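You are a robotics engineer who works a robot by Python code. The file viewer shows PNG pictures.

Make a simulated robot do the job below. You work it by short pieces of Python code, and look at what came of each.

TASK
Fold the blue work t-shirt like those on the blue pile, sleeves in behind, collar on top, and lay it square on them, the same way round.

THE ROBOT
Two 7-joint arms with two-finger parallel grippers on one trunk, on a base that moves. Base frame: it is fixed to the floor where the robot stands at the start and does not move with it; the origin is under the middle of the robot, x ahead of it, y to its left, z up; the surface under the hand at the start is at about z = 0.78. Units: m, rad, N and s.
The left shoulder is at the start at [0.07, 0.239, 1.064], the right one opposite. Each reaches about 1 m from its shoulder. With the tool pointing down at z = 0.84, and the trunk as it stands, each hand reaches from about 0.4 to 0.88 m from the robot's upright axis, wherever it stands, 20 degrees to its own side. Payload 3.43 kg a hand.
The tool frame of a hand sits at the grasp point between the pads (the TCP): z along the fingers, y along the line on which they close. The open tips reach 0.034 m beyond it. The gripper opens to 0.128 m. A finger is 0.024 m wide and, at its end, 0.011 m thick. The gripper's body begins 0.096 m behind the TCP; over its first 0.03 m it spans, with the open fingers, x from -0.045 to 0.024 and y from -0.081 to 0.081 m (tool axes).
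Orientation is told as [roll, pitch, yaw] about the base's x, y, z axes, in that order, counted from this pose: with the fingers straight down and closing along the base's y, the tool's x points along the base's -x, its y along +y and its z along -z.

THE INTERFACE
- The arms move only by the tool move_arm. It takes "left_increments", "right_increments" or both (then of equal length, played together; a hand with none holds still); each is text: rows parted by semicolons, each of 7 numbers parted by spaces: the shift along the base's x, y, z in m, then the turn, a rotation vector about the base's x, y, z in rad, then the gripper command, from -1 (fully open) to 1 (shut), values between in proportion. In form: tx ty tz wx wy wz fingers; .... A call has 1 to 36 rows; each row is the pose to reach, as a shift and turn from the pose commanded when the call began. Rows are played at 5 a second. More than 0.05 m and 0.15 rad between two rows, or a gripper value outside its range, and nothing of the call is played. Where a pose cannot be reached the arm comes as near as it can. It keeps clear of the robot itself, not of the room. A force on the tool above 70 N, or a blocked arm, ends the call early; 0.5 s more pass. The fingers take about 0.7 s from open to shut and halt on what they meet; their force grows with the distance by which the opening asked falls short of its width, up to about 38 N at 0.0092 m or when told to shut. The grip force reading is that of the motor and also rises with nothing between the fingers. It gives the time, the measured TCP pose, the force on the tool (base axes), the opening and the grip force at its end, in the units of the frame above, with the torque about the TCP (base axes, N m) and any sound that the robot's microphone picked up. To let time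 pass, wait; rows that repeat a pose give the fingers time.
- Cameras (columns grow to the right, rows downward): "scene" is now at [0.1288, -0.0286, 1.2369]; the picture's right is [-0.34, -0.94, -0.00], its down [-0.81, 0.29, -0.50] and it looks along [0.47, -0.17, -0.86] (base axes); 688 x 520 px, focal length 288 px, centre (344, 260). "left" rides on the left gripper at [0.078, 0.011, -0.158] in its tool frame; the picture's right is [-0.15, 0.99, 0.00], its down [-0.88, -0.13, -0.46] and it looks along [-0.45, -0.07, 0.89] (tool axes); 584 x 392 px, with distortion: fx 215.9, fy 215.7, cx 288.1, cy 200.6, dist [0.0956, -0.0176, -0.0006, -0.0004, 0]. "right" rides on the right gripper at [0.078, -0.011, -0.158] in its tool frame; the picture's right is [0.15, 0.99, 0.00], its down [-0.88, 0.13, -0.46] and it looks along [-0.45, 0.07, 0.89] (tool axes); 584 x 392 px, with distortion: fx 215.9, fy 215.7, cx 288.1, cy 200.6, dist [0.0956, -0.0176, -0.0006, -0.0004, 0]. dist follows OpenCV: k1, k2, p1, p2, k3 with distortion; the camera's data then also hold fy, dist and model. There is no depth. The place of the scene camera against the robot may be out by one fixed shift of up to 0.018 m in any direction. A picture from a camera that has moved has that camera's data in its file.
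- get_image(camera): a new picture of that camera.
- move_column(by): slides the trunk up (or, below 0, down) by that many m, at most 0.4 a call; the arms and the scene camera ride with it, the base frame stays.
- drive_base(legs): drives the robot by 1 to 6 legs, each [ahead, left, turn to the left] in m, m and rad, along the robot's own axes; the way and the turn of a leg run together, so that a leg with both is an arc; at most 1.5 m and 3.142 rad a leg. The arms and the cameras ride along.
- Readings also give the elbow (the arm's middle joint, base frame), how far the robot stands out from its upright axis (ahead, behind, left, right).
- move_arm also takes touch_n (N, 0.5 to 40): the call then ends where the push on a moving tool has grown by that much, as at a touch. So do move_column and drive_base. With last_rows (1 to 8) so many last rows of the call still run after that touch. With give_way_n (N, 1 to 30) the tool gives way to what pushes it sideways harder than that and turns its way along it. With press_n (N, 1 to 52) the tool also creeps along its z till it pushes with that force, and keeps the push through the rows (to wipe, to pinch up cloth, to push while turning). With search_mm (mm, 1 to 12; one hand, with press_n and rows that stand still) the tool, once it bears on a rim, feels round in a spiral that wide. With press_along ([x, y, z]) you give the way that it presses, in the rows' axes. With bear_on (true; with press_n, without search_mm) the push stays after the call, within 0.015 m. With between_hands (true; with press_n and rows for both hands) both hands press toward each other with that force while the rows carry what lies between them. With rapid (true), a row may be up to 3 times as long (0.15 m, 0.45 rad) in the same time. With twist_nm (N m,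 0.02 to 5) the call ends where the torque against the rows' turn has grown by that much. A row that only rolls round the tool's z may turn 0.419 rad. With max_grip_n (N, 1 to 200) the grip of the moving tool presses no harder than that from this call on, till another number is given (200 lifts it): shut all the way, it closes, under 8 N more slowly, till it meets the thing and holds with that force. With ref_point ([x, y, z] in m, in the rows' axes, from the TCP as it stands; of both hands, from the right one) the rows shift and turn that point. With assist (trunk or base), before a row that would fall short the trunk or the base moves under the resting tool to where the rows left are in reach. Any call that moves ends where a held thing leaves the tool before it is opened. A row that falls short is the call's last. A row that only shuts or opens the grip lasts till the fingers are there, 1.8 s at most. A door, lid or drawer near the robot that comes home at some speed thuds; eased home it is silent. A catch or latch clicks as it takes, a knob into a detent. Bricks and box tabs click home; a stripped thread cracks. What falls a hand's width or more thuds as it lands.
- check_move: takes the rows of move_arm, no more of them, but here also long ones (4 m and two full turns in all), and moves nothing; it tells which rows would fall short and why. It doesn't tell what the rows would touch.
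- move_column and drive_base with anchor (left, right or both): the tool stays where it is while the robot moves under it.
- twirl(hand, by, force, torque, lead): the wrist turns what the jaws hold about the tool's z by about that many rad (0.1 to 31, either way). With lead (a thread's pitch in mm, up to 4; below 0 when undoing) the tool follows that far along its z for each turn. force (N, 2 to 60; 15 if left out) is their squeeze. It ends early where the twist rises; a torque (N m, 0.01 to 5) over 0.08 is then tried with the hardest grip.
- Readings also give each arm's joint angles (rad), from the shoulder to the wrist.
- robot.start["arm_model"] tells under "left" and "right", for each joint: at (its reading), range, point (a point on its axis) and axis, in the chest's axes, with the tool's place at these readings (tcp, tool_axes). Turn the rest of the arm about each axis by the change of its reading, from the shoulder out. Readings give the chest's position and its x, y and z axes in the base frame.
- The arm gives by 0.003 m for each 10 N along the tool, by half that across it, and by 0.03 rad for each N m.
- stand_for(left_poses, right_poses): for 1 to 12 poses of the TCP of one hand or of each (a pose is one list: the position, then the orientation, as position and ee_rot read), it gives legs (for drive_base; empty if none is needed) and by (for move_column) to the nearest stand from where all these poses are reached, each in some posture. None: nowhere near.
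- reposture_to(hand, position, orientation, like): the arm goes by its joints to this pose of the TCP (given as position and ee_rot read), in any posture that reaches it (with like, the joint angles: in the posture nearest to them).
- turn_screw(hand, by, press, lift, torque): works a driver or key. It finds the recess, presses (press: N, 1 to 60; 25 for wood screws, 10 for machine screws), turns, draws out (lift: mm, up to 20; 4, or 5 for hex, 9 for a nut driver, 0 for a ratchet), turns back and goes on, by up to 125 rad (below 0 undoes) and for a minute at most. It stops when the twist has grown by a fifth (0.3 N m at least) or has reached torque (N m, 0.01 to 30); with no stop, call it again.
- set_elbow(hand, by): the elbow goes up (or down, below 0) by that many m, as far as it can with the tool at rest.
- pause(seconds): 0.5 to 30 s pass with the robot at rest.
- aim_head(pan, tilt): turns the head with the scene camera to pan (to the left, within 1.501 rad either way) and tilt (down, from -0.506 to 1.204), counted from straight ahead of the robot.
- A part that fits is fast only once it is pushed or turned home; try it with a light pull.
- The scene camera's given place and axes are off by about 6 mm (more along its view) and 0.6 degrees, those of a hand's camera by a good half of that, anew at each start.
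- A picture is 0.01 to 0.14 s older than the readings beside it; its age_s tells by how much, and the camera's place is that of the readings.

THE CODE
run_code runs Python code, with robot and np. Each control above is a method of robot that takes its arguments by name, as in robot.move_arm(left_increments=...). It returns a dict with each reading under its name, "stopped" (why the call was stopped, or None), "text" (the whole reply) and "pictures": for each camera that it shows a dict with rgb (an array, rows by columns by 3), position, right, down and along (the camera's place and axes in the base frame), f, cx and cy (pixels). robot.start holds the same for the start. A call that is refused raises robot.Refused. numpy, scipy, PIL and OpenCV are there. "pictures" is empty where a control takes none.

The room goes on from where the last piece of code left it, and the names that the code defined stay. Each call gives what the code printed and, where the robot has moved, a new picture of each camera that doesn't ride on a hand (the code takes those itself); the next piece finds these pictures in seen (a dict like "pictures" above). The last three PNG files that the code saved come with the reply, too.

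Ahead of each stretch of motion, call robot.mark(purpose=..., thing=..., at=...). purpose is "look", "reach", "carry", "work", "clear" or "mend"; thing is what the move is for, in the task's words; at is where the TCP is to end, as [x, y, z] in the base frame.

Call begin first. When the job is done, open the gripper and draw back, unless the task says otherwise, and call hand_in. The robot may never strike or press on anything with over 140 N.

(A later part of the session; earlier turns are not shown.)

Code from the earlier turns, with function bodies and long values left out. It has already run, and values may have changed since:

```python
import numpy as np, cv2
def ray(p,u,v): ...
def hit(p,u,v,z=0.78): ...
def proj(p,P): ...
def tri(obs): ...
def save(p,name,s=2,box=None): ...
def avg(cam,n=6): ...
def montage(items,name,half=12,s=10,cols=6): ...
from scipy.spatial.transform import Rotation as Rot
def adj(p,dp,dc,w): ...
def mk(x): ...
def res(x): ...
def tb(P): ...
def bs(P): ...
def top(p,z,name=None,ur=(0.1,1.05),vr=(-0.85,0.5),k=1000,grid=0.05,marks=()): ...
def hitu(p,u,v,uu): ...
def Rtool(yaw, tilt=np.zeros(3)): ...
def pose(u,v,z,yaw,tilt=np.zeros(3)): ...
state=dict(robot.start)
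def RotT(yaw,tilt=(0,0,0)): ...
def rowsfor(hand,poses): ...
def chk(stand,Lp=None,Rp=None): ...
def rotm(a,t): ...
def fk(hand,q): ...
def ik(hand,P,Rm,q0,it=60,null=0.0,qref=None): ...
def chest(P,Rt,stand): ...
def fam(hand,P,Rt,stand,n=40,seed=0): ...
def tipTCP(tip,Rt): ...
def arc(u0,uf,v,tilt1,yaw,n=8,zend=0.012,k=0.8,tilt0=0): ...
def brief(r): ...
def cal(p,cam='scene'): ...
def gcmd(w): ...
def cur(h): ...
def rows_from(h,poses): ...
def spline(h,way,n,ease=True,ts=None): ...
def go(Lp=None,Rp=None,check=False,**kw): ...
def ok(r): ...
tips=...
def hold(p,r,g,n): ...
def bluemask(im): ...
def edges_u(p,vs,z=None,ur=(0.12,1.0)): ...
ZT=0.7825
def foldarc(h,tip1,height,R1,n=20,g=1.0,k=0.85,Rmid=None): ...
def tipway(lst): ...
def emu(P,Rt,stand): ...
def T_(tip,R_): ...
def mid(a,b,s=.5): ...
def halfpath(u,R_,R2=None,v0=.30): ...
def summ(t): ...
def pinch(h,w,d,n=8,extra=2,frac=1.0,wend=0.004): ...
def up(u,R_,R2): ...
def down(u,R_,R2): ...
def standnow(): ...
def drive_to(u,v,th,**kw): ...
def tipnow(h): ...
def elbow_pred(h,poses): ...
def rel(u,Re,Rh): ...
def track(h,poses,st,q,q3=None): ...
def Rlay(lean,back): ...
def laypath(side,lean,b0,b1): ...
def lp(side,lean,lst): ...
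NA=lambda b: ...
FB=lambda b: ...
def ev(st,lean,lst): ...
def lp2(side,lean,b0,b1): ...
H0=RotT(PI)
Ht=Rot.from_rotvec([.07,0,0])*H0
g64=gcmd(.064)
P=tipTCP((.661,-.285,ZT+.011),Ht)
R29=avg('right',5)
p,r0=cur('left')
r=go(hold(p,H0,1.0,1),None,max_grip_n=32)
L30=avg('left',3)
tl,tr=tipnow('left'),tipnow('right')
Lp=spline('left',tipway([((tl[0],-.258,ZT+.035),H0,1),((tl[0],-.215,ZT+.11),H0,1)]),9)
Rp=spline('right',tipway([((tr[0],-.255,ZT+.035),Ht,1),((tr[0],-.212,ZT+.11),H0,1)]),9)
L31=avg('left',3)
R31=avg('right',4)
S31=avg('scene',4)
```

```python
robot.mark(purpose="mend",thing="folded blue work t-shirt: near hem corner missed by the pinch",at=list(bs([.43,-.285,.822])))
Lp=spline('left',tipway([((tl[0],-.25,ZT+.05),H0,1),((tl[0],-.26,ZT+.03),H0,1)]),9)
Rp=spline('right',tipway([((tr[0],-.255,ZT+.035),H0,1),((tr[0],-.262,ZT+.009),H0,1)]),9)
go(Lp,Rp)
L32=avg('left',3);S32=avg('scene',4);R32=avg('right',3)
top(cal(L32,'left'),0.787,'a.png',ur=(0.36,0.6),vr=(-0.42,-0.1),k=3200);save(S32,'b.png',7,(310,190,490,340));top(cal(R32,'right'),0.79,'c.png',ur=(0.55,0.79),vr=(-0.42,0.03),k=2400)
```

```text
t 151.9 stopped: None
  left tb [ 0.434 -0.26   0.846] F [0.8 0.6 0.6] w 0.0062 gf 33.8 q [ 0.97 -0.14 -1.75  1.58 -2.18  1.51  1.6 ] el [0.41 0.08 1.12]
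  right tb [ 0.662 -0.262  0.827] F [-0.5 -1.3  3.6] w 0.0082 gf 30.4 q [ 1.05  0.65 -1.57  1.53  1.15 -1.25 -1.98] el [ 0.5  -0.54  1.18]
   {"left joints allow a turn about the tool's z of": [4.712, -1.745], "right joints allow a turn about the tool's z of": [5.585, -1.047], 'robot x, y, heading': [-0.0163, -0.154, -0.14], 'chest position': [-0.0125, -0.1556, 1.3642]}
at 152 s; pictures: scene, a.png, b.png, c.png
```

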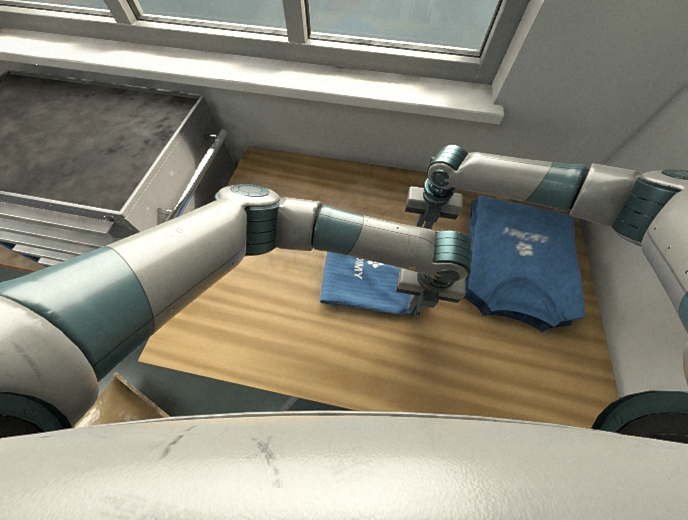

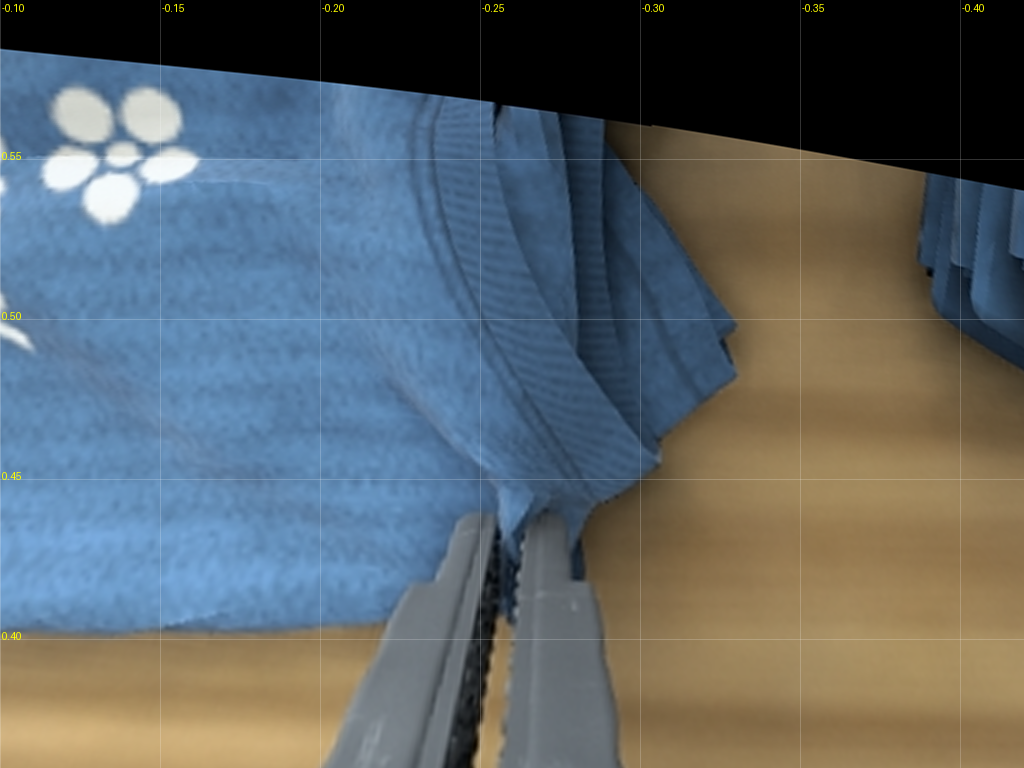

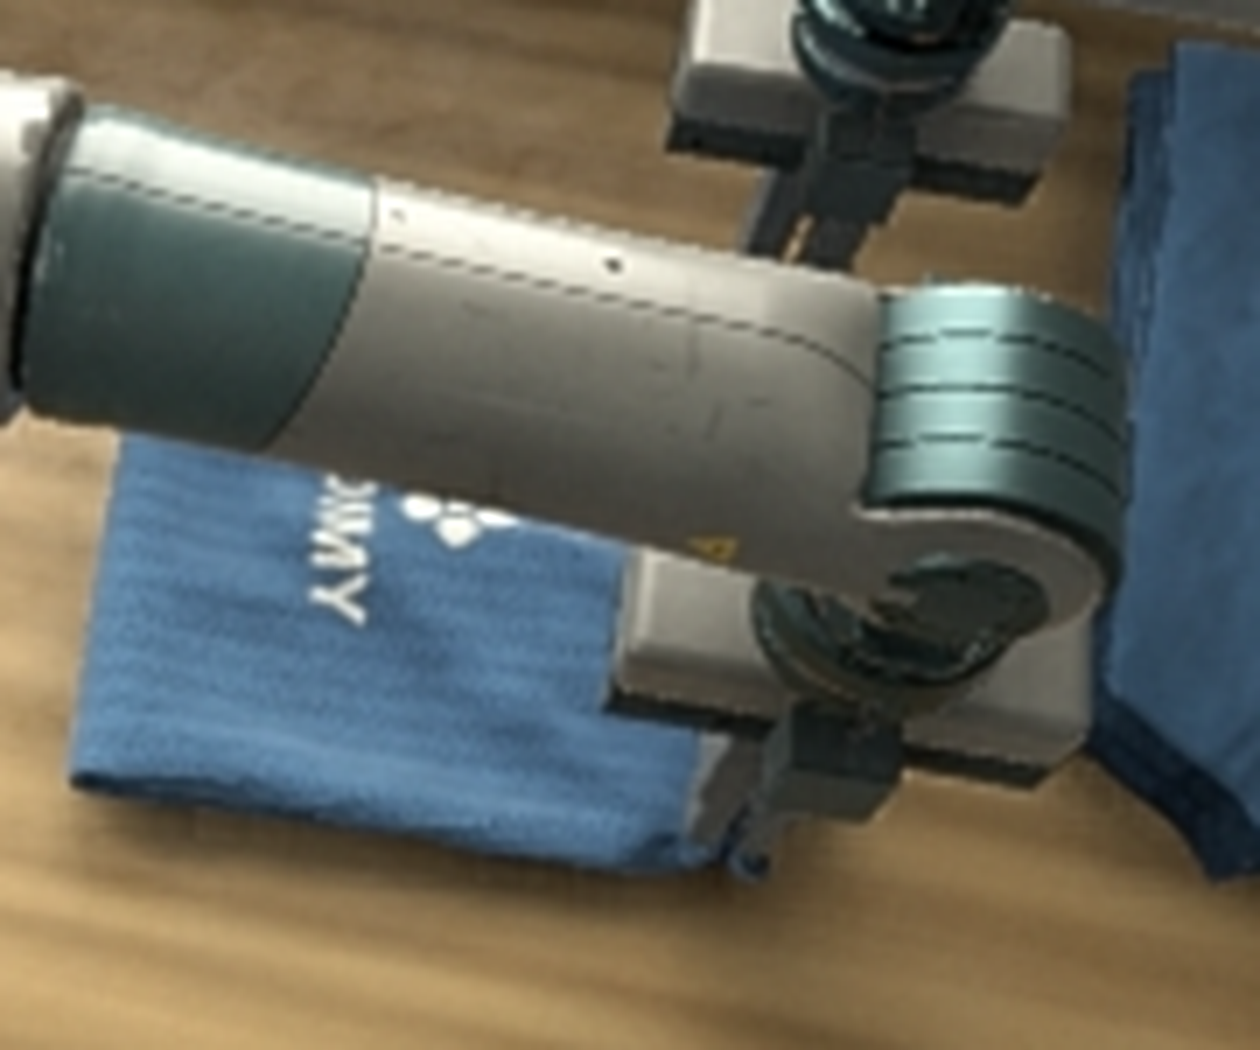

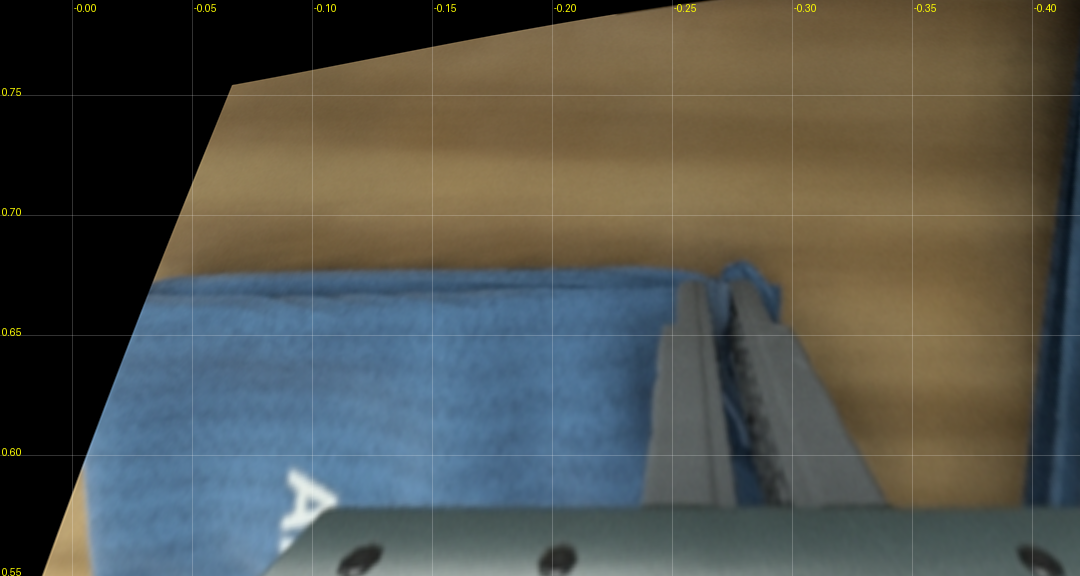

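```python
def outer_pose(c,yaw,tilt,w):
    # c: contact at the outer finger's tip (table frame); tool yaw PI has its +y toward -v
    R_=Rot.from_euler('z',yaw)*Rot.from_rotvec([tilt,0,0])*H0
    off=R_.apply([0,-(w/2+.0055+.0055*min(1,tilt/.2)),-.034])
    return (np.array(c)-off,R_,gcmd(w))
print(outer_pose((.49,-.322,ZT),0,0,.064)[0],outer_pose((.49,-.322,ZT),.5,.35,.064)[0])
way=tipway([((.434,-.255,ZT+.02),H0,1),((.434,-.262,ZT+.024),H0,gcmd(.03)),((.44,-.27,ZT+.055),Rot.from_rotvec([.1,0,0])*H0,gcmd(.05))])+[outer_pose((.488,-.32,ZT+.035),.5,.33,.064)]
Lp=spline('left',way,13,ts=[.15,.38,.62,1],ease=False)
r=go(Lp,check=True)
A=[outer_pose((.488,-.32,ZT+.005),.5,.33,.064),outer_pose((.433,-.33,ZT+.005),0,.33,.064),outer_pose((.433,-.327,ZT+.005),0,.07,.064)]
r2=go(Lp+A,check=True)
```

```text
[ 0.49  -0.359  0.817] [ 0.515 -0.368  0.8  ]
check: left hand would fall short: row 11, 12, 13 (row 11: the arm would meet the robot's body; short by 0.021 m and 0.087 rad; no clear posture reaches the last pose from here; it does with the base 0.0 m ahead and -0.1 to the left and the trunk moved by -0.15; it does with the tool turned by [-0.524, -0.087, 0.0] rad about the base axes; with assist the robot looks for a place from which the rows are in reach)
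check: left hand would fall short: row 11, 12, 13, 14, 15, 16 (row 11: the arm would meet the robot's body; short by 0.021 m and 0.087 rad; no clear posture reaches the last pose from here; it does with the base -0.071 m ahead and -0.071 to the left; it does with the tool turned by [-0.244, 0.087, 0.0] rad about the base axes; with assist the robot looks for a place from which the rows are in reach)
at 152 s; pictures: scene
```

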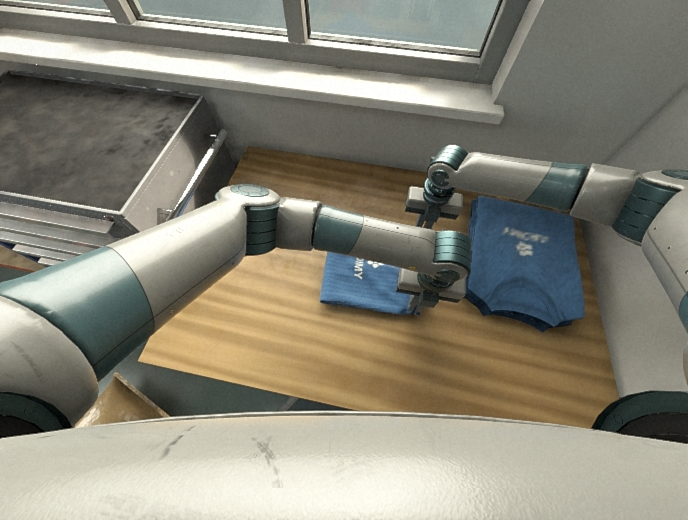

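```python
def outer_pose(c,yaw,tilt,w,back=0):
    R_=Rot.from_euler('z',yaw)*Rot.from_rotvec([0,-back,0])*Rot.from_rotvec([tilt,0,0])*H0
    off=R_.apply([0,(w/2+.0055+.0055*min(1,tilt/.2)),-.034])
    return (np.array(c)-off,R_,gcmd(w))
for yaw,tilt,back in[(.5,.3,0),(.4,.25,0),(.4,.25,.15),(.2,.25,0),(0,.25,0)]:
    way=tipway([((.434,-.255,ZT+.02),H0,1),((.434,-.262,ZT+.024),H0,gcmd(.03)),((.44,-.27,ZT+.055),Rot.from_rotvec([.1,0,0])*H0,gcmd(.05))])+[outer_pose((.488,-.32,ZT+.035),yaw,tilt,.064,back)]
    Lp=spline('left',way,13,ts=[.15,.38,.62,1],ease=False)
    A=[outer_pose((.488,-.32,ZT+.005),yaw,tilt,.064,back),outer_pose((.433,-.33,ZT+.005),0,tilt,.064),outer_pose((.433,-.327,ZT+.005),0,.07,.064)]
    print(yaw,tilt,back,A[0][0],summ(robot.check_move(left_increments=rows_from('left',Lp+A))['text']))
```

```text
0.5 0.3 0 [ 0.473 -0.293  0.833] left: 13, 14, 15 row 13: the arm would meet the robot's body; short by 0.013 m and 0.122 rad
0.4 0.25 0 [ 0.475 -0.289  0.831] left: 13, 14, 15 row 13: the arm would meet the robot's body; short by 0.004 m and 0.035 rad
0.4 0.25 0.15 [ 0.469 -0.292  0.831] left: 13, 14, 15 row 13: the arm would meet the robot's body; short by 0.01 m and 0.087 rad
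0.2 0.25 0 [ 0.481 -0.287  0.831] left: 13, 14, 15 row 13: the arm would meet the robot's body; short by 0.005 m and 0.017 rad
0 0.25 0 [ 0.488 -0.287  0.831] left: 13, 14, 15 row 13: the arm would meet the robot's body; short by 0.005 m and 0.017 rad
at 152 s; pictures: scene
```

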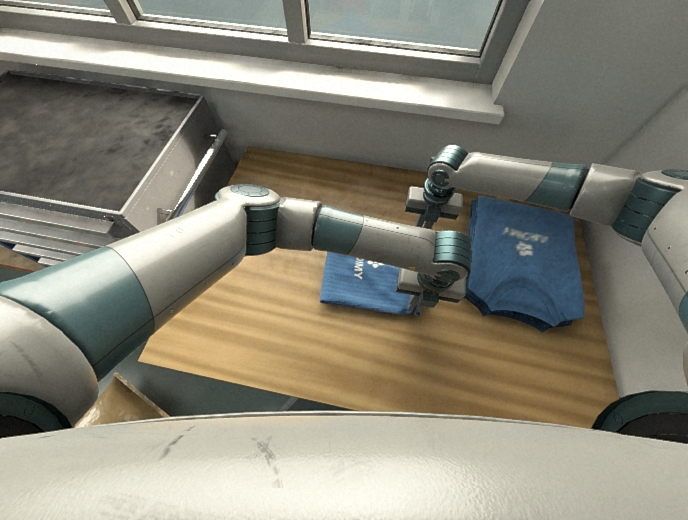

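```python
W_=.118;TL=.27;YW=.45
way=tipway([((.434,-.255,ZT+.02),H0,1),((.434,-.262,ZT+.024),H0,gcmd(.03)),((.44,-.262,ZT+.06),Rot.from_rotvec([.1,0,0])*H0,gcmd(.06))])+[outer_pose((.488,-.32,ZT+.03),YW,TL,W_,.1)]
Lp=spline('left',way,14,ts=[.14,.36,.6,1],ease=False)
A=[outer_pose((.488,-.32,ZT+.005),YW,TL,W_,.1),outer_pose((.433,-.33,ZT+.005),0,TL,W_),outer_pose((.433,-.327,ZT+.005),0,.07,.064)]
r=go(Lp+A,check=True)
if ok(r):
    go(Lp)
    L33=avg('left',3)
    top(cal(L33,'left'),0.787,'a.png',ur=(0.36,0.62),vr=(-0.42,-0.1),k=3200,marks=[(.488,-.32)]);save(L33,'b.png')
```

```text
check: every row is in reach
t 155.5 stopped: None
  left tb [ 0.458 -0.27   0.864] F [0.6 0.  0.1] w 0.1186 gf 0.1 q [ 0.97 -0.33 -1.71  1.29 -2.12  1.77  1.96] el [ 0.41 -0.    1.14]
  right tb [ 0.662 -0.262  0.827] F [-0.7 -0.9  3.6] w 0.0082 gf 31.8 q [ 1.05  0.65 -1.57  1.53  1.15 -1.25 -1.98] el [ 0.5  -0.54  1.18]
   {"left joints allow a turn about the tool's z of": [3.142, -0.873], 'robot x, y, heading': [-0.0163, -0.154, -0.14], 'chest position': [-0.0125, -0.1564, 1.3641]}
at 156 s; pictures: scene, a.png, b.png
```

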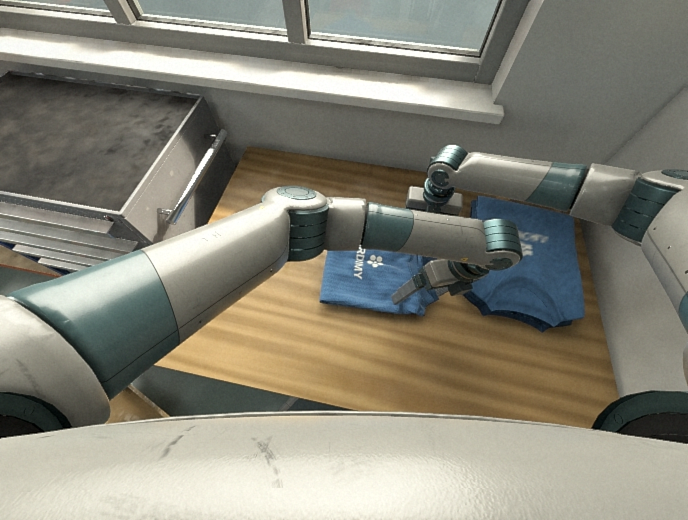

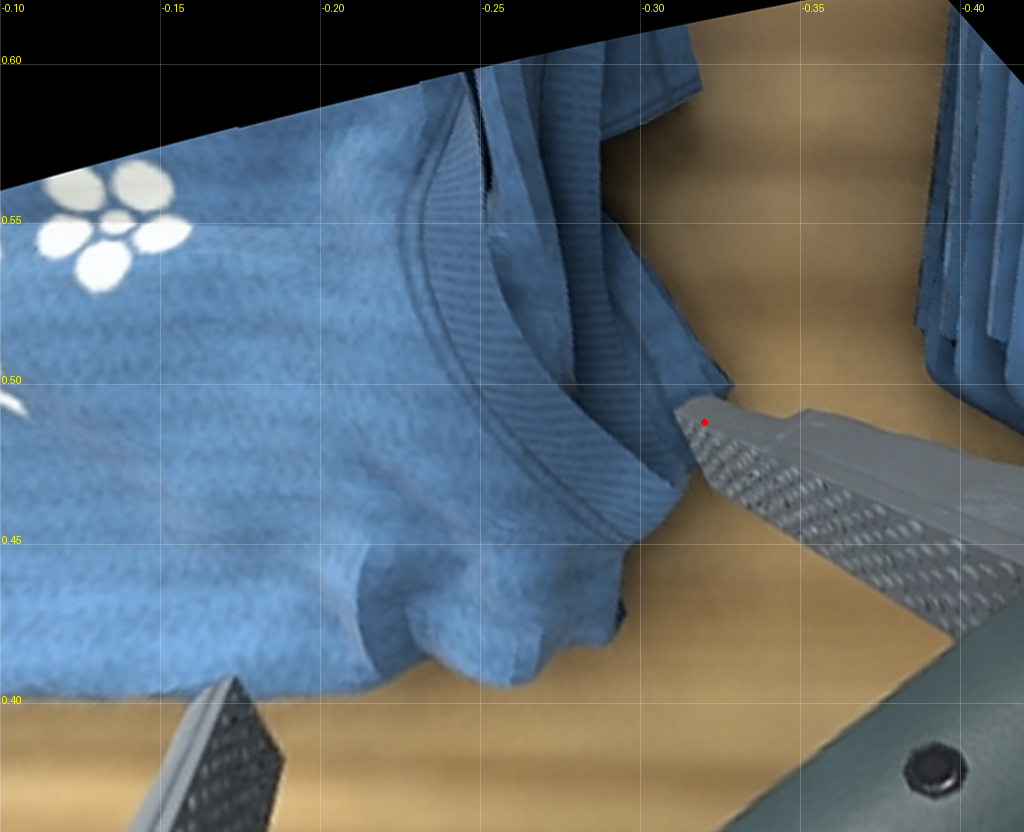

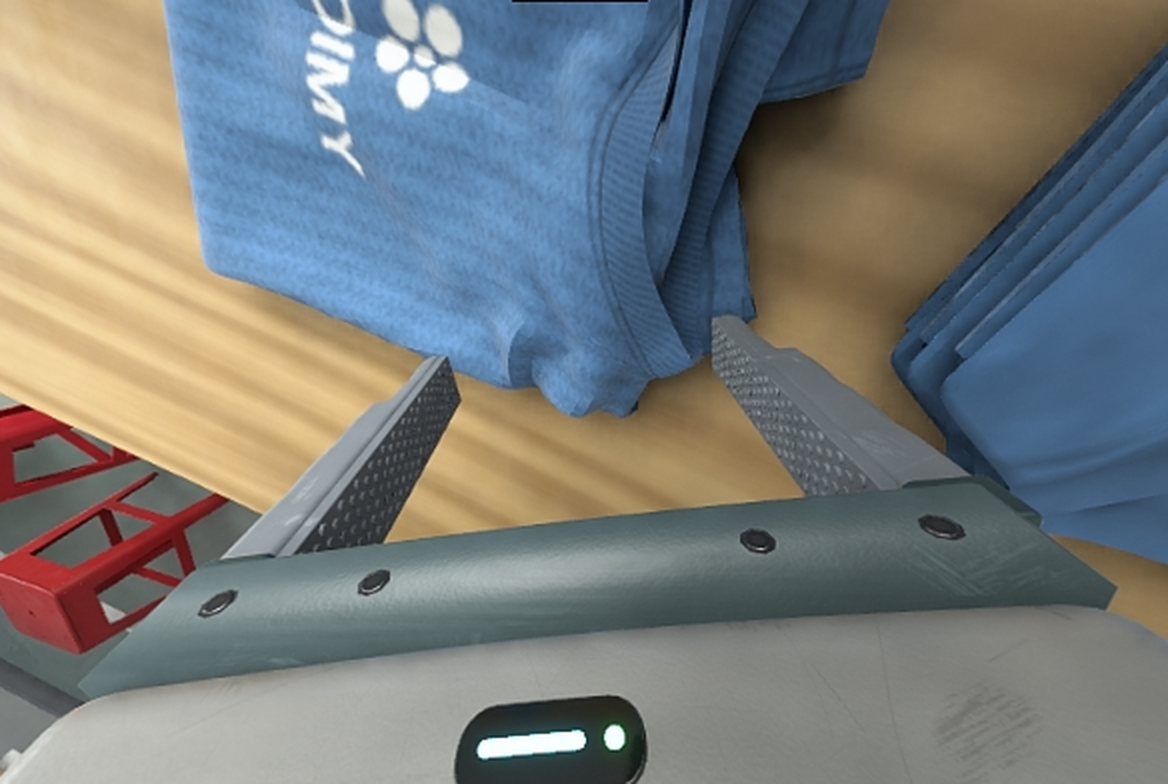

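```python
P0=outer_pose((.492,-.321,ZT+.009),YW,TL,W_,0.03)
go(spline('left',[P0],4))
P1=outer_pose((.492,-.321,ZT+.005),YW,TL,W_,0.03)
r=go([P1]*6,None,press_n=6,press_along=[0,0,-1])
dz=cur('left')[0][2]-P1[0][2];print(dz)
if r['stopped'] is None and state['left_force'][2]>3.5:
    Lp=spline('left',[outer_pose((.465,-.33,ZT+.005+dz),.22,TL,W_,0.02),outer_pose((.436,-.332,ZT+.005+dz),0,TL,W_,0)],10)
    go(Lp,None,press_n=6,press_along=[0,0,-1])
L34=avg('left',3)
top(cal(L34,'left'),0.787,'a.png',ur=(0.36,0.62),vr=(-0.42,-0.1),k=3200);save(L34,'b.png')
```

```text
t 156.7 stopped: None
  left tb [ 0.466 -0.268  0.843] F [ 0.9 -0.  -0.4] w 0.1186 gf 0.1 q [ 0.96 -0.33 -1.71  1.2  -2.1   1.71  1.87] el [ 0.4  -0.    1.13]
  right tb [ 0.662 -0.261  0.827] F [-0.5 -1.3  3.7] w 0.0082 gf 31.4 q [ 1.05  0.64 -1.57  1.53  1.15 -1.25 -1.98] el [ 0.5  -0.54  1.18]
   {"left joints allow a turn about the tool's z of": [3.84, -0.873], 'robot x, y, heading': [-0.0163, -0.154, -0.14], 'chest position': [-0.0123, -0.156, 1.3641]}
t 158.2 stopped: None
  left tb [ 0.465 -0.27   0.835] F [0.5 1.6 5.6] w 0.1182 gf 0.1 q [ 0.94 -0.33 -1.71  1.19 -2.11  1.69  1.86] el [ 0.4  -0.    1.13]
  right tb [ 0.662 -0.261  0.827] F [-0.3 -1.3  3.8] w 0.0082 gf 31.3 q [ 1.05  0.64 -1.57  1.53  1.15 -1.25 -1.98] el [ 0.5  -0.54  1.18]
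   {"left joints allow a turn about the tool's z of": [3.142, -0.524], 'robot x, y, heading': [-0.0163, -0.154, -0.14], 'chest position': [-0.0128, -0.1555, 1.3641]}
-0.004016265045716394
t 160.8 stopped: None
  left tb [ 0.436 -0.274  0.835] F [2.6 0.4 4. ] w 0.1182 gf 0.0 q [ 0.97 -0.34 -1.83  1.32 -2.12  1.67  1.58] el [ 0.4  -0.    1.14]
  right tb [ 0.662 -0.261  0.827] F [-0.4 -1.1  3.9] w 0.0082 gf 31.1 q [ 1.05  0.64 -1.57  1.53  1.15 -1.25 -1.98] el [ 0.5  -0.54  1.18]
   {"left joints allow a turn about the tool's z of": [1.047, -0.873], 'robot x, y, heading': [-0.0163, -0.154, -0.14], 'chest position': [-0.0125, -0.1558, 1.3641]}
at 161 s; pictures: scene, a.png, b.png
```

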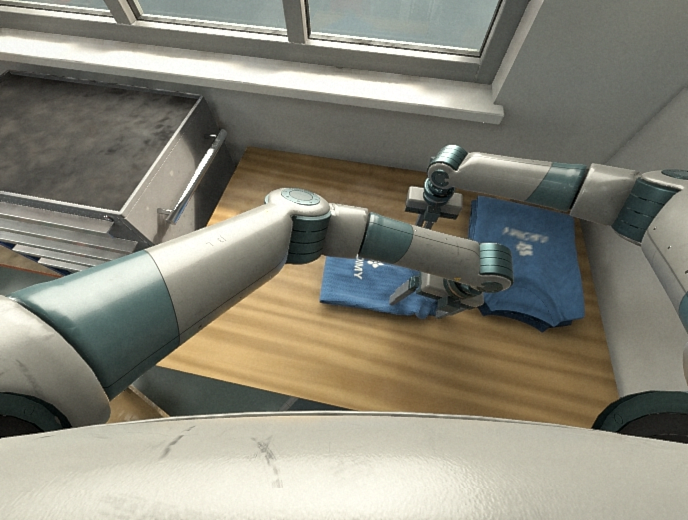

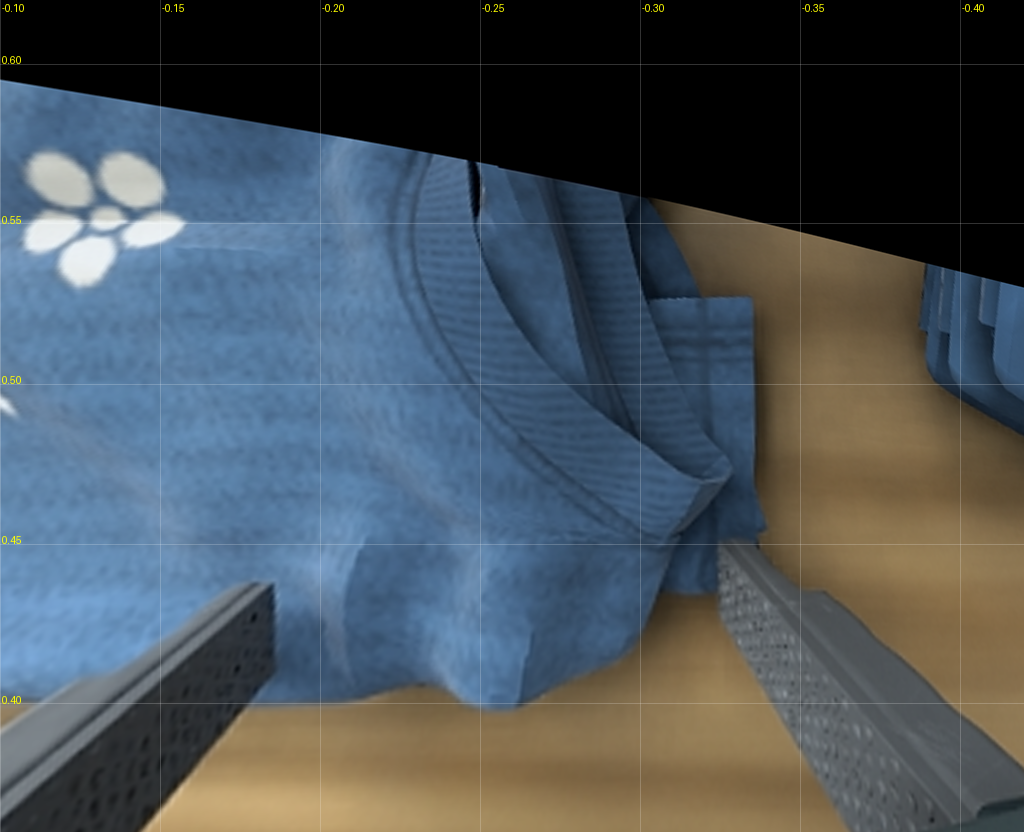

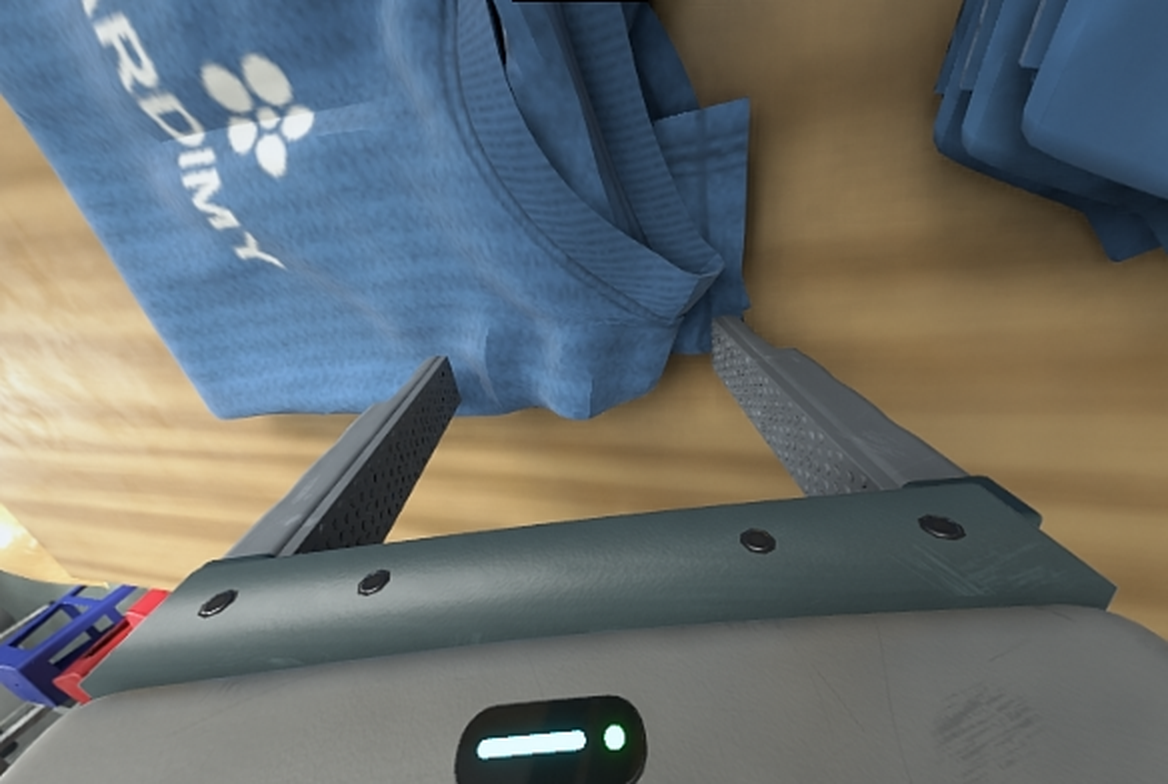

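```python
import inspect
ps=cal(avg('scene',3)); pl=avg('left',3); pr=avg('right',3)
print(tipnow('left'),tipnow('right'))
print(tips('left'))
save(ps,'s.png',2); save(pl,'l.png',2); save(pr,'r.png',2)
```

```text
(0.12, -0.03, 0.01, 0.3) 'tuple' object has no attribute '__name__'
[ 0.436 -0.265  0.802] [ 0.662 -0.261  0.793]
[(np.float64(0.4481074761406764), np.float64(-0.2075151341675295)), (np.float64(0.44804960387191095), np.float64(-0.19690505613209922)), (np.float64(0.44872933997413833), np.float64(-0.3215252454209716)), (np.float64(0.44878721224290385), np.float64(-0.3321353234564019)), (np.float64(0.424107813124088), np.float64(-0.2076329097731076)), (np.float64(0.4240499408553225), np.float64(-0.19702283173767732)), (np.float64(0.42472967695754993), np.float64(-0.3216430210265497)), (np.float64(0.4247875492263154), np.float64(-0.33225309906198))]
at 162 s; pictures: s.png, l.png, r.png
```

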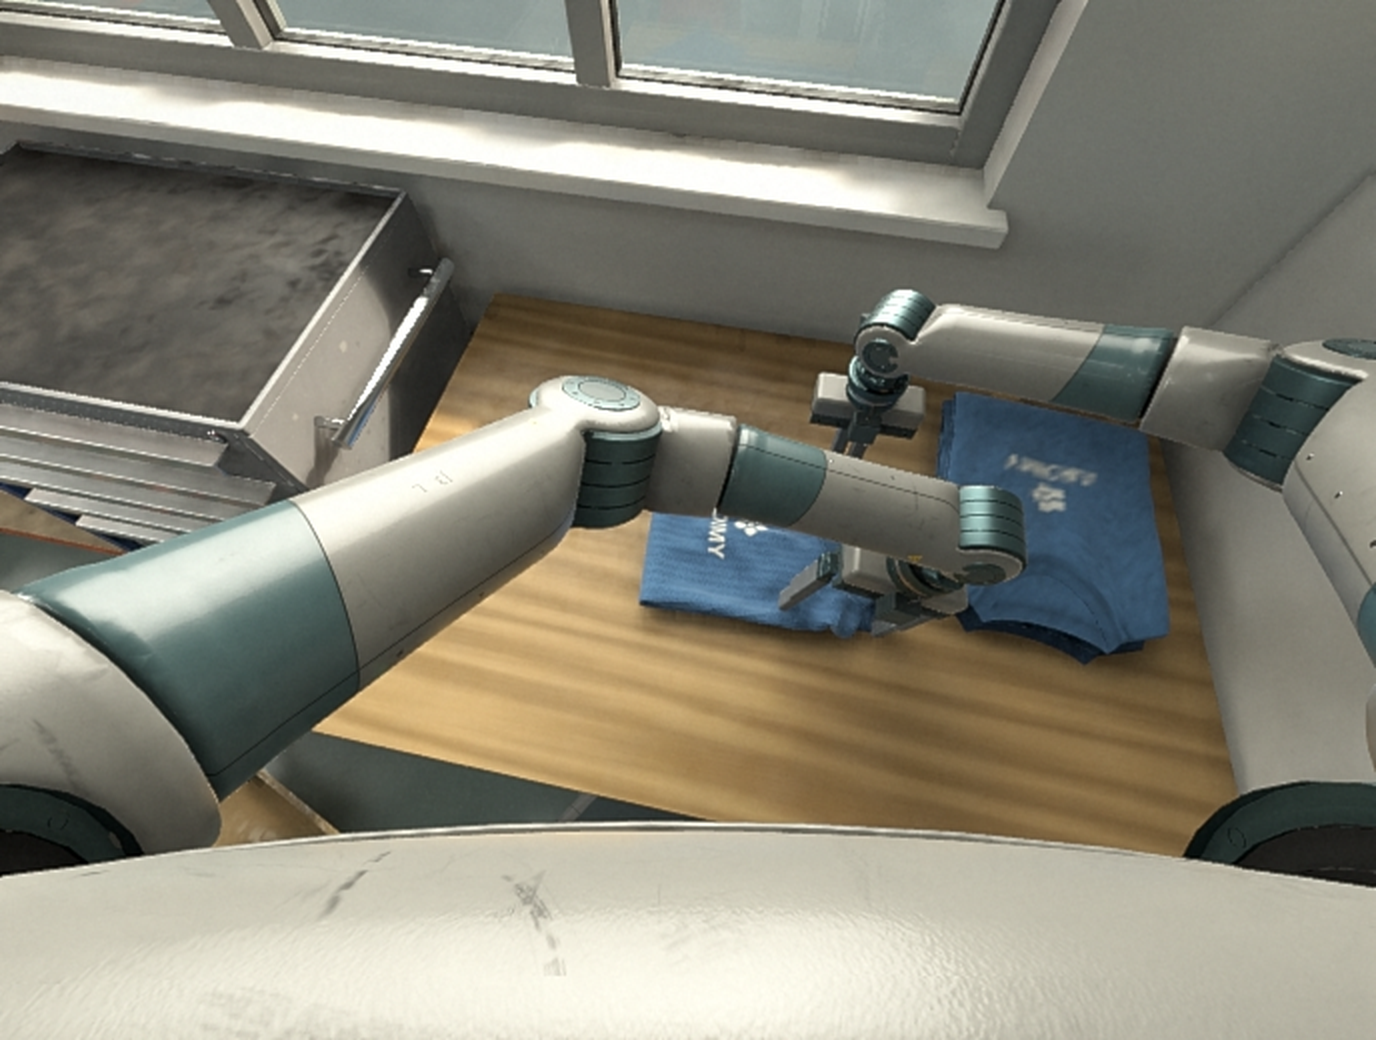

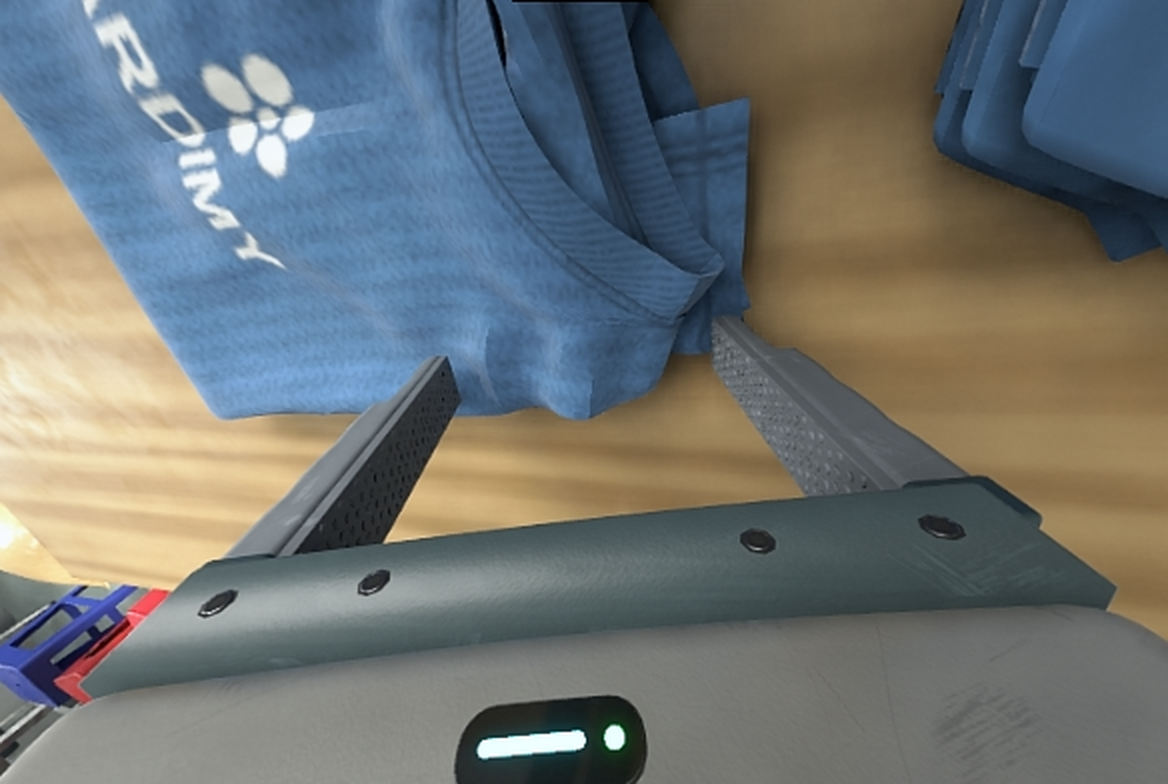

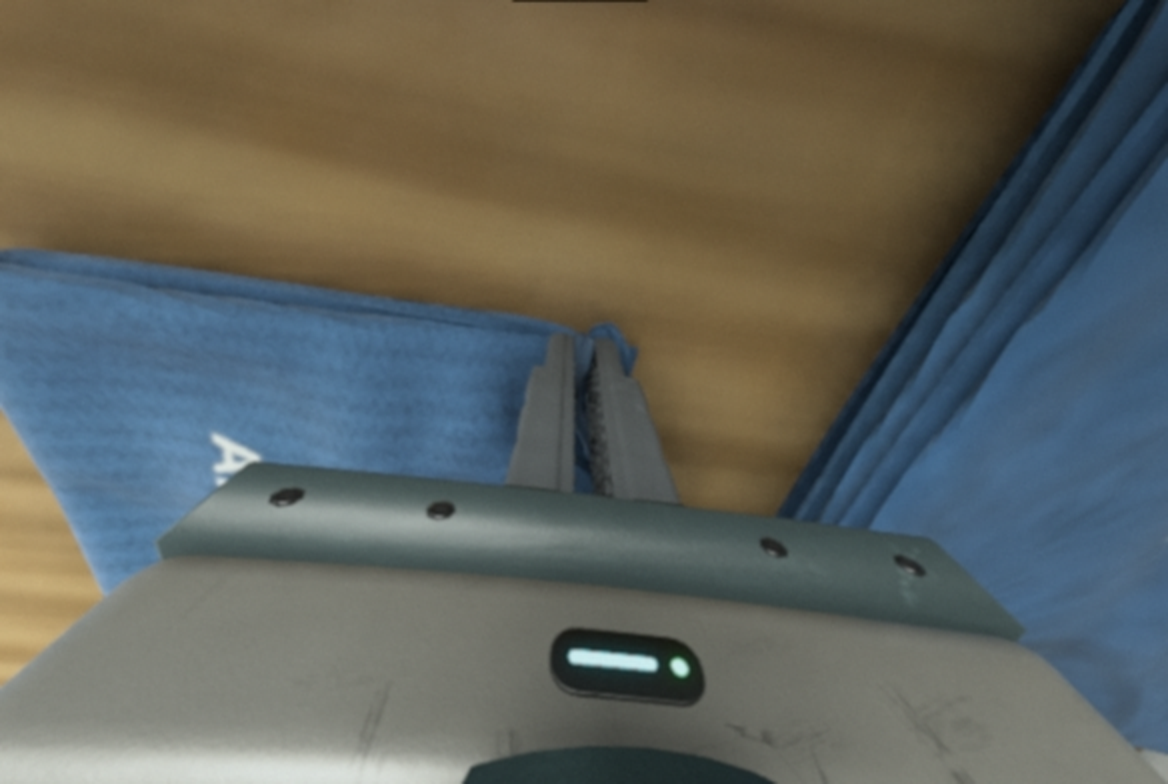

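```python
top(pl,0.785,'tl.png',ur=(0.37,0.66),vr=(-0.40,-0.12),k=3600,grid=0.02,marks=tips('left'))
save(pl,'l2.png',5,box=(240,30,420,230))
print(brief(state) if isinstance(state,dict) else state)
print(outer_pose((.43,-.327,ZT+.005),0,.07,.064))
print(cur('left'))
```

```text
t 160.8 stopped: None
  left tb [ 0.436 -0.274  0.835] F [2.6 0.4 4. ] w 0.1182 gf 0.0 q [ 0.97 -0.34 -1.83  1.32 -2.12  1.67  1.58] el [ 0.4  -0.    1.14]
  right tb [ 0.662 -0.261  0.827] F [-0.4 -1.1  3.9] w 0.0082 gf 31.1 q [ 1.05  0.64 -1.57  1.53  1.15 -1.25 -1.98] el [ 0.5  -0.54  1.18]
   {'robot x, y, heading': [-0.0163, -0.154, -0.14], 'chest position': [-0.0125, -0.1558, 1.3641], 'arm_model': {'left': {'at': [2.12633, 0.21956, -1.68843, 1.37846, -1.04214, 1.68215, -1.98461], 'range': [[-1.15192, 2.96706], [-0.40143, 2.56563], [-2.56563, 2.56563], [0.03491, 2.51327], [-2.86234, 2.86234], [-2.00713, 2.00713], [-3.00197, 3.00197]], 'point': [[0.0663, 0.1648, 0.0004], [0.0663, 0.241, 0.0002], [0.1727, 0.2691, 0.0667], [0.4288, 0.303, 0.2224], [0.4968, 0.218, 0.2513], [0.5881, 0.0098, 0.2776], [0.5884, 0.0097, 0.2226]], 'axis': [[0.0, -1.0, 0.0015], [-0.5303, 0.0012, 0.8478], [-0.8275, -0.2185, -0.5173], [0.505, 0.1132, -0.8557], [-0.3991, 0.9096, -0.1152], [0.9155, 0.4023, 0.0041], [-0.0054, 0.0021, 1.0]], 'slides': [False, False, False, False, False, False, False], 'tcp': [0.5894, 0.0093, 0.0416], 'tool_axes': [[-1.0, -0.0001, -0.0054], [-0.0001, 1.0, -0.0021], [0.0054, -0.0021, -1.0]]}, 'right': {'at': [-0.13701, 2.26823, 0.37751, 1.97205, 2.27591, -1.46416, 0.54786], 'range': [[-1.15192, 2.96706], [-0.40143, 2.56563], [-2.56563, 2.56563], [0.03491, 2.51327], [-2.86234, 2.86234], [-2.00713, 2.00713], [-3.00197, 3.00197]], 'point': [[0.0663, -0.1617, 0.0008], [0.0663, -0.2379, 0.0009], [0.0773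, -0.3363, 0.0829], [0.1342, -0.5581, 0.2792], [0.2405, -0.5224, 0.289], [0.4349, -0.4041, 0.2648], [0.4351, -0.4043, 0.2098]], 'axis': [[0.0, -1.0, 0.0015], [-0.9911, 0.0002, 0.1331], [0.0855, -0.7656, 0.6376], [-0.2704, 0.5981, 0.7544], [0.8494, 0.5171, -0.1055], [0.5204, -0.8539, 0.0045], [0.0032, -0.0033, -1.0]], 'slides': [False, False, False, False, False, False, False], 'tcp': [0.4357, -0.4049, 0.0288], 'tool_axes': [[-1.0, 0.0005, -0.0032], [0.0005, 1.0, -0.0033], [0.0032, -0.0033, -1.0]]}}, "left joints allow a turn about the tool's z of": [1.047, -0.873], "right joints allow a turn about the tool's z of": [5.585, -1.047]}
None
(array([ 0.43 , -0.29 ,  0.824]), Rotation.from_matrix(array([[-1.   , -0.   ,  0.   ],
                            [ 0.   , -0.998, -0.07 ],
                            [ 0.   , -0.07 ,  0.998]])), 0.0)
(array([ 0.436, -0.274,  0.835]), Rotation.from_matrix(array([[-1.   ,  0.005, -0.001],
                            [-0.005, -0.965, -0.264],
                            [-0.002, -0.264,  0.965]])))
at 162 s; pictures: tl.png, l2.png
```

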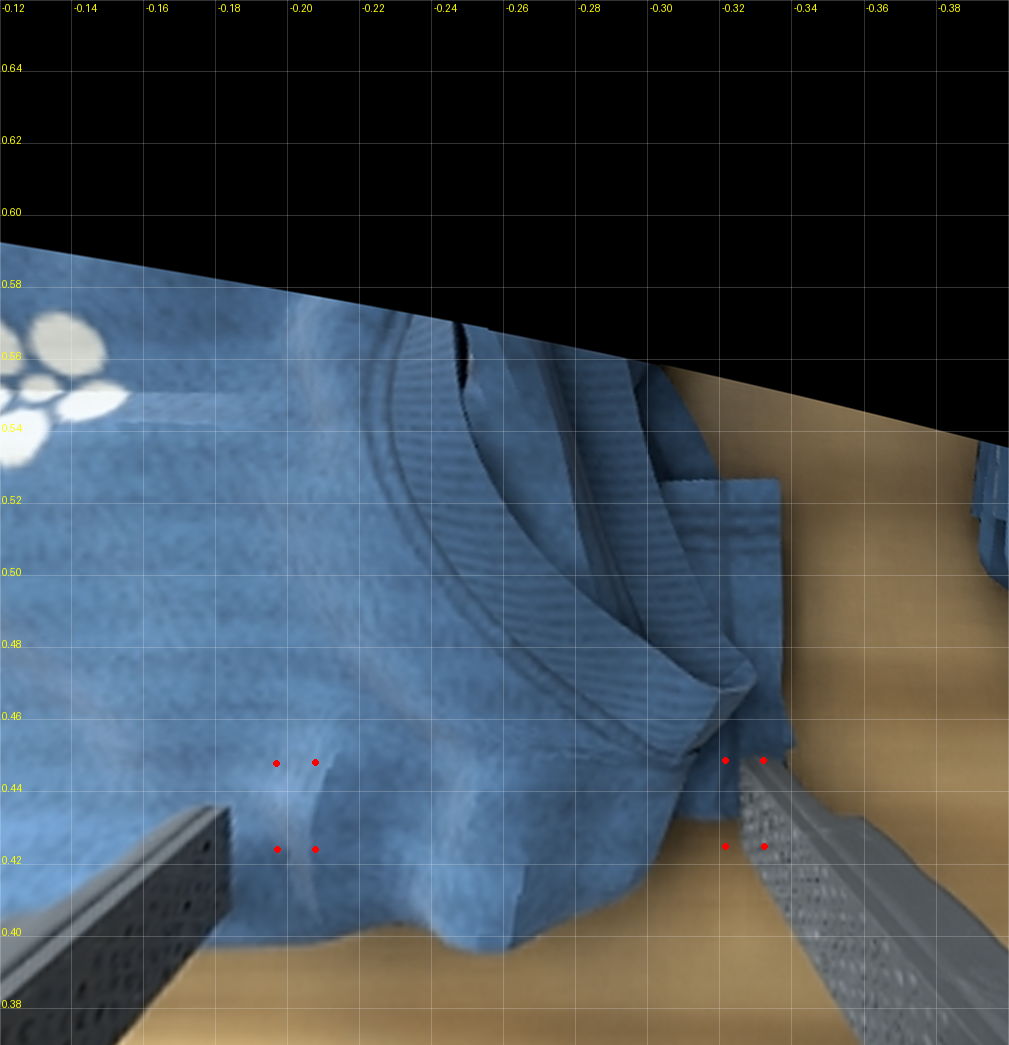

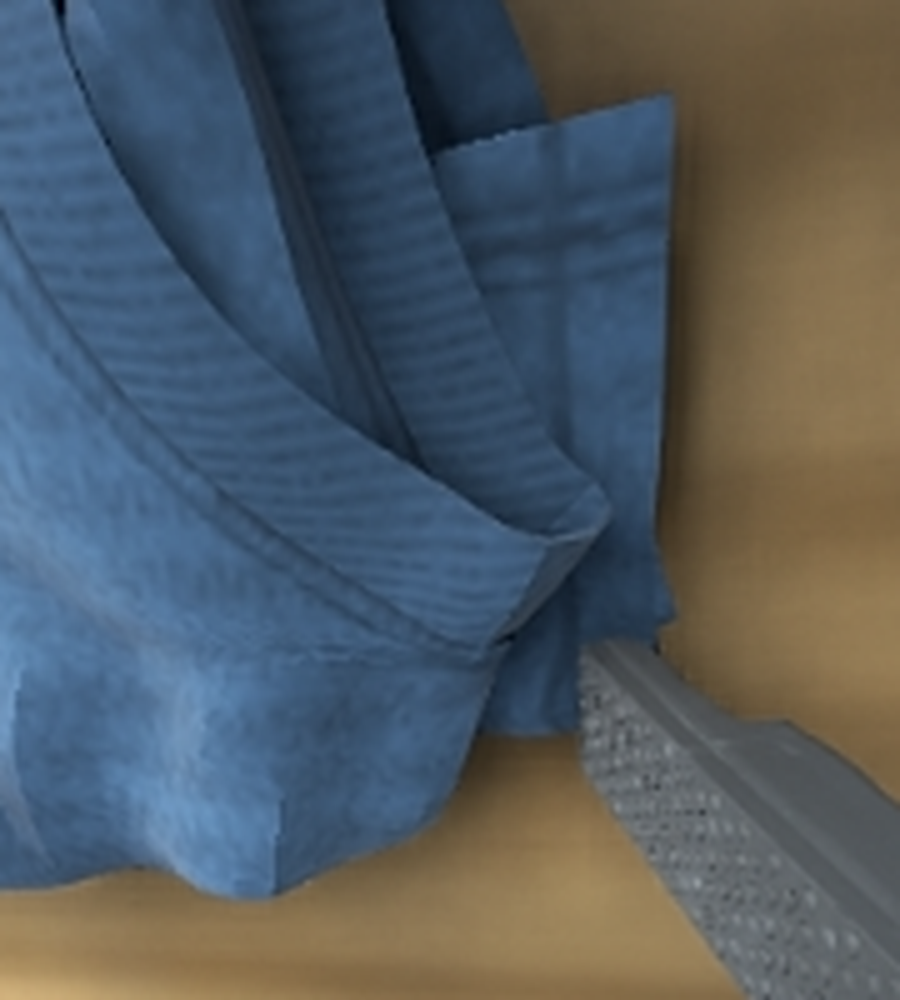

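```python
robot.mark(purpose='mend',thing='blue work t-shirt (near hem corner)',at=[float(x) for x in bs(np.array([.433,-.283,.822]))])
p0,R0_=cur('left')
a1=outer_pose((.421,-.332,ZT+.0005),0,.27,.118)
a2=outer_pose((.423,-.332,ZT+.006),0,.25,.114)
a3=outer_pose((.433,-.329,ZT+.007),0,.09,.08)
print(a1[0],a2[0],a3[0],p0)
Lp=spline('left',[a1],4)
import copy
print([x[0] for x in Lp])
def seg(a,b,n): return [mid(a,b,(i+1)/n) for i in range(n)]
Lp=Lp+[a2]+seg(a2,a3,4)
for x in Lp: print(x[0],round(x[2],3))
r=go(Lp,None,check=True); print(summ(r['text']) if isinstance(r,dict) else r)
```

```text
[ 0.421 -0.274  0.834] [ 0.423 -0.275  0.838] [ 0.433 -0.284  0.828] [ 0.436 -0.274  0.835]
[array([ 0.433, -0.274,  0.835]), array([ 0.429, -0.274,  0.835]), array([ 0.424, -0.274,  0.834]), array([ 0.421, -0.274,  0.834])]
Traceback (most recent call last):
  File "code70", line 11, in <module>
    Lp=Lp+[a2]+seg(a2,a3,4)
               ~~~^^^^^^^^^
  File "code70", line 10, in seg
    def seg(a,b,n): return [mid(a,b,(i+1)/n) for i in range(n)]
                            ~~~^^^^^^^^^^^^^
  File "code24", line 14, in mid
    def mid(a,b,s=.5): return Slerp([0,1],Rot.concatenate([a,b]))(s)
                                          ~~~~~~~~~~~~~~~^^^^^^^
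TypeError: input must contain Rotation objects only
at 162 s; pictures: none, as the robot has not moved
```

```python
def seg(a,b,n): return [(a[0]+(b[0]-a[0])*(i+1)/n, mid(a[1],b[1],(i+1)/n), a[2]+(b[2]-a[2])*(i+1)/n) for i in range(n)]
Lp=spline('left',[a1],4)+[a2]+seg(a2,a3,4)
for x in Lp: print(x[0],round(x[2],3))
r=go(Lp,None,check=True); print(r['text'][:400] if isinstance(r,dict) else r)
```

```text
[ 0.433 -0.274  0.835] -0.844
[ 0.429 -0.274  0.835] -0.844
[ 0.424 -0.274  0.834] -0.844
[ 0.421 -0.274  0.834] -0.844
[ 0.423 -0.275  0.838] -0.781
[ 0.425 -0.277  0.836] -0.648
[ 0.428 -0.279  0.833] -0.516
[ 0.43  -0.282  0.83 ] -0.383
[ 0.433 -0.284  0.828] -0.25
check: every row is in reach
every row is in reach
at 162 s; pictures: scene
```

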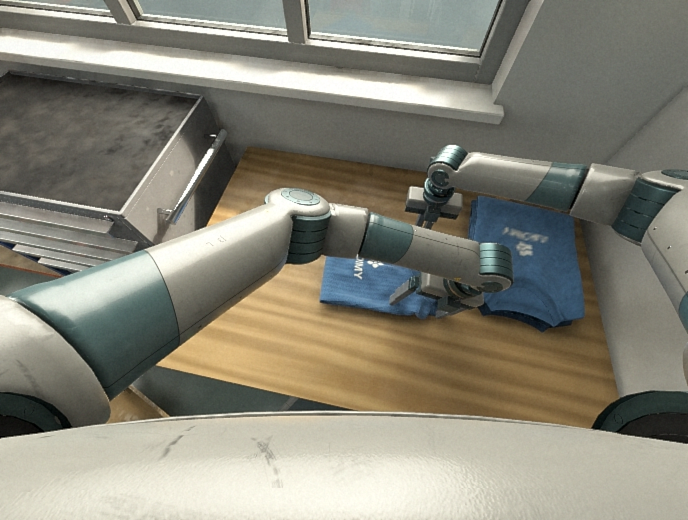

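```python
r=go(Lp,None); 
def b2(r):
    print('t',r.get('time'),'stopped',r['stopped'])
import io,contextlib
def br(r):
    s=io.StringIO()
    with contextlib.redirect_stdout(s): brief(r)
    print('\n'.join(l[:200] for l in s.getvalue().splitlines()[:3]))
br(r)
pl=avg('left',3)
top(pl,0.785,'tl.png',ur=(0.37,0.60),vr=(-0.40,-0.14),k=3800,grid=0.02,marks=tips('left'))
save(pl,'l.png',2)
```

```text
t 164.3 stopped: None
  left tb [ 0.433 -0.284  0.826] F [0.4 0.8 0.3] w 0.0803 gf 0.7 q [ 0.95 -0.26 -1.8   1.41 -2.16  1.55  1.57] el [0.4  0.02 1.12]
  right tb [ 0.662 -0.261  0.827] F [-0.4 -1.   3.4] w 0.0082 gf 31.2 q [ 1.05  0.64 -1.57  1.53  1.15 -1.25 -1.98] el [ 0.5  -0.54  1.18]
   {"left joints allow a turn about the tool's z of": [4.014, -1.571], 'robot x, y, heading': [-0.0163, -0.154, -0.14], 'chest position': [-0.0124, -0.1557, 1.3641]}
t 164.3 stopped: None
  left tb [ 0.433 -0.284  0.826] F [0.4 0.8 0.3] w 0.0803 gf 0.7 q [ 0.95 -0.26 -1.8   1.41 -2.16  1.55  1.57] el [0.4  0.02 1.12]
  right tb [ 0.662 -0.261  0.827] F [-0.4 -1.   3.4] w 0.0082 gf 31.2 q [ 1.05  0.64 -1.57  1.53  1.15 -1.25 -1.98] el [ 0.5  -0.54  1.18]
at 165 s; pictures: scene, tl.png, l.png
```

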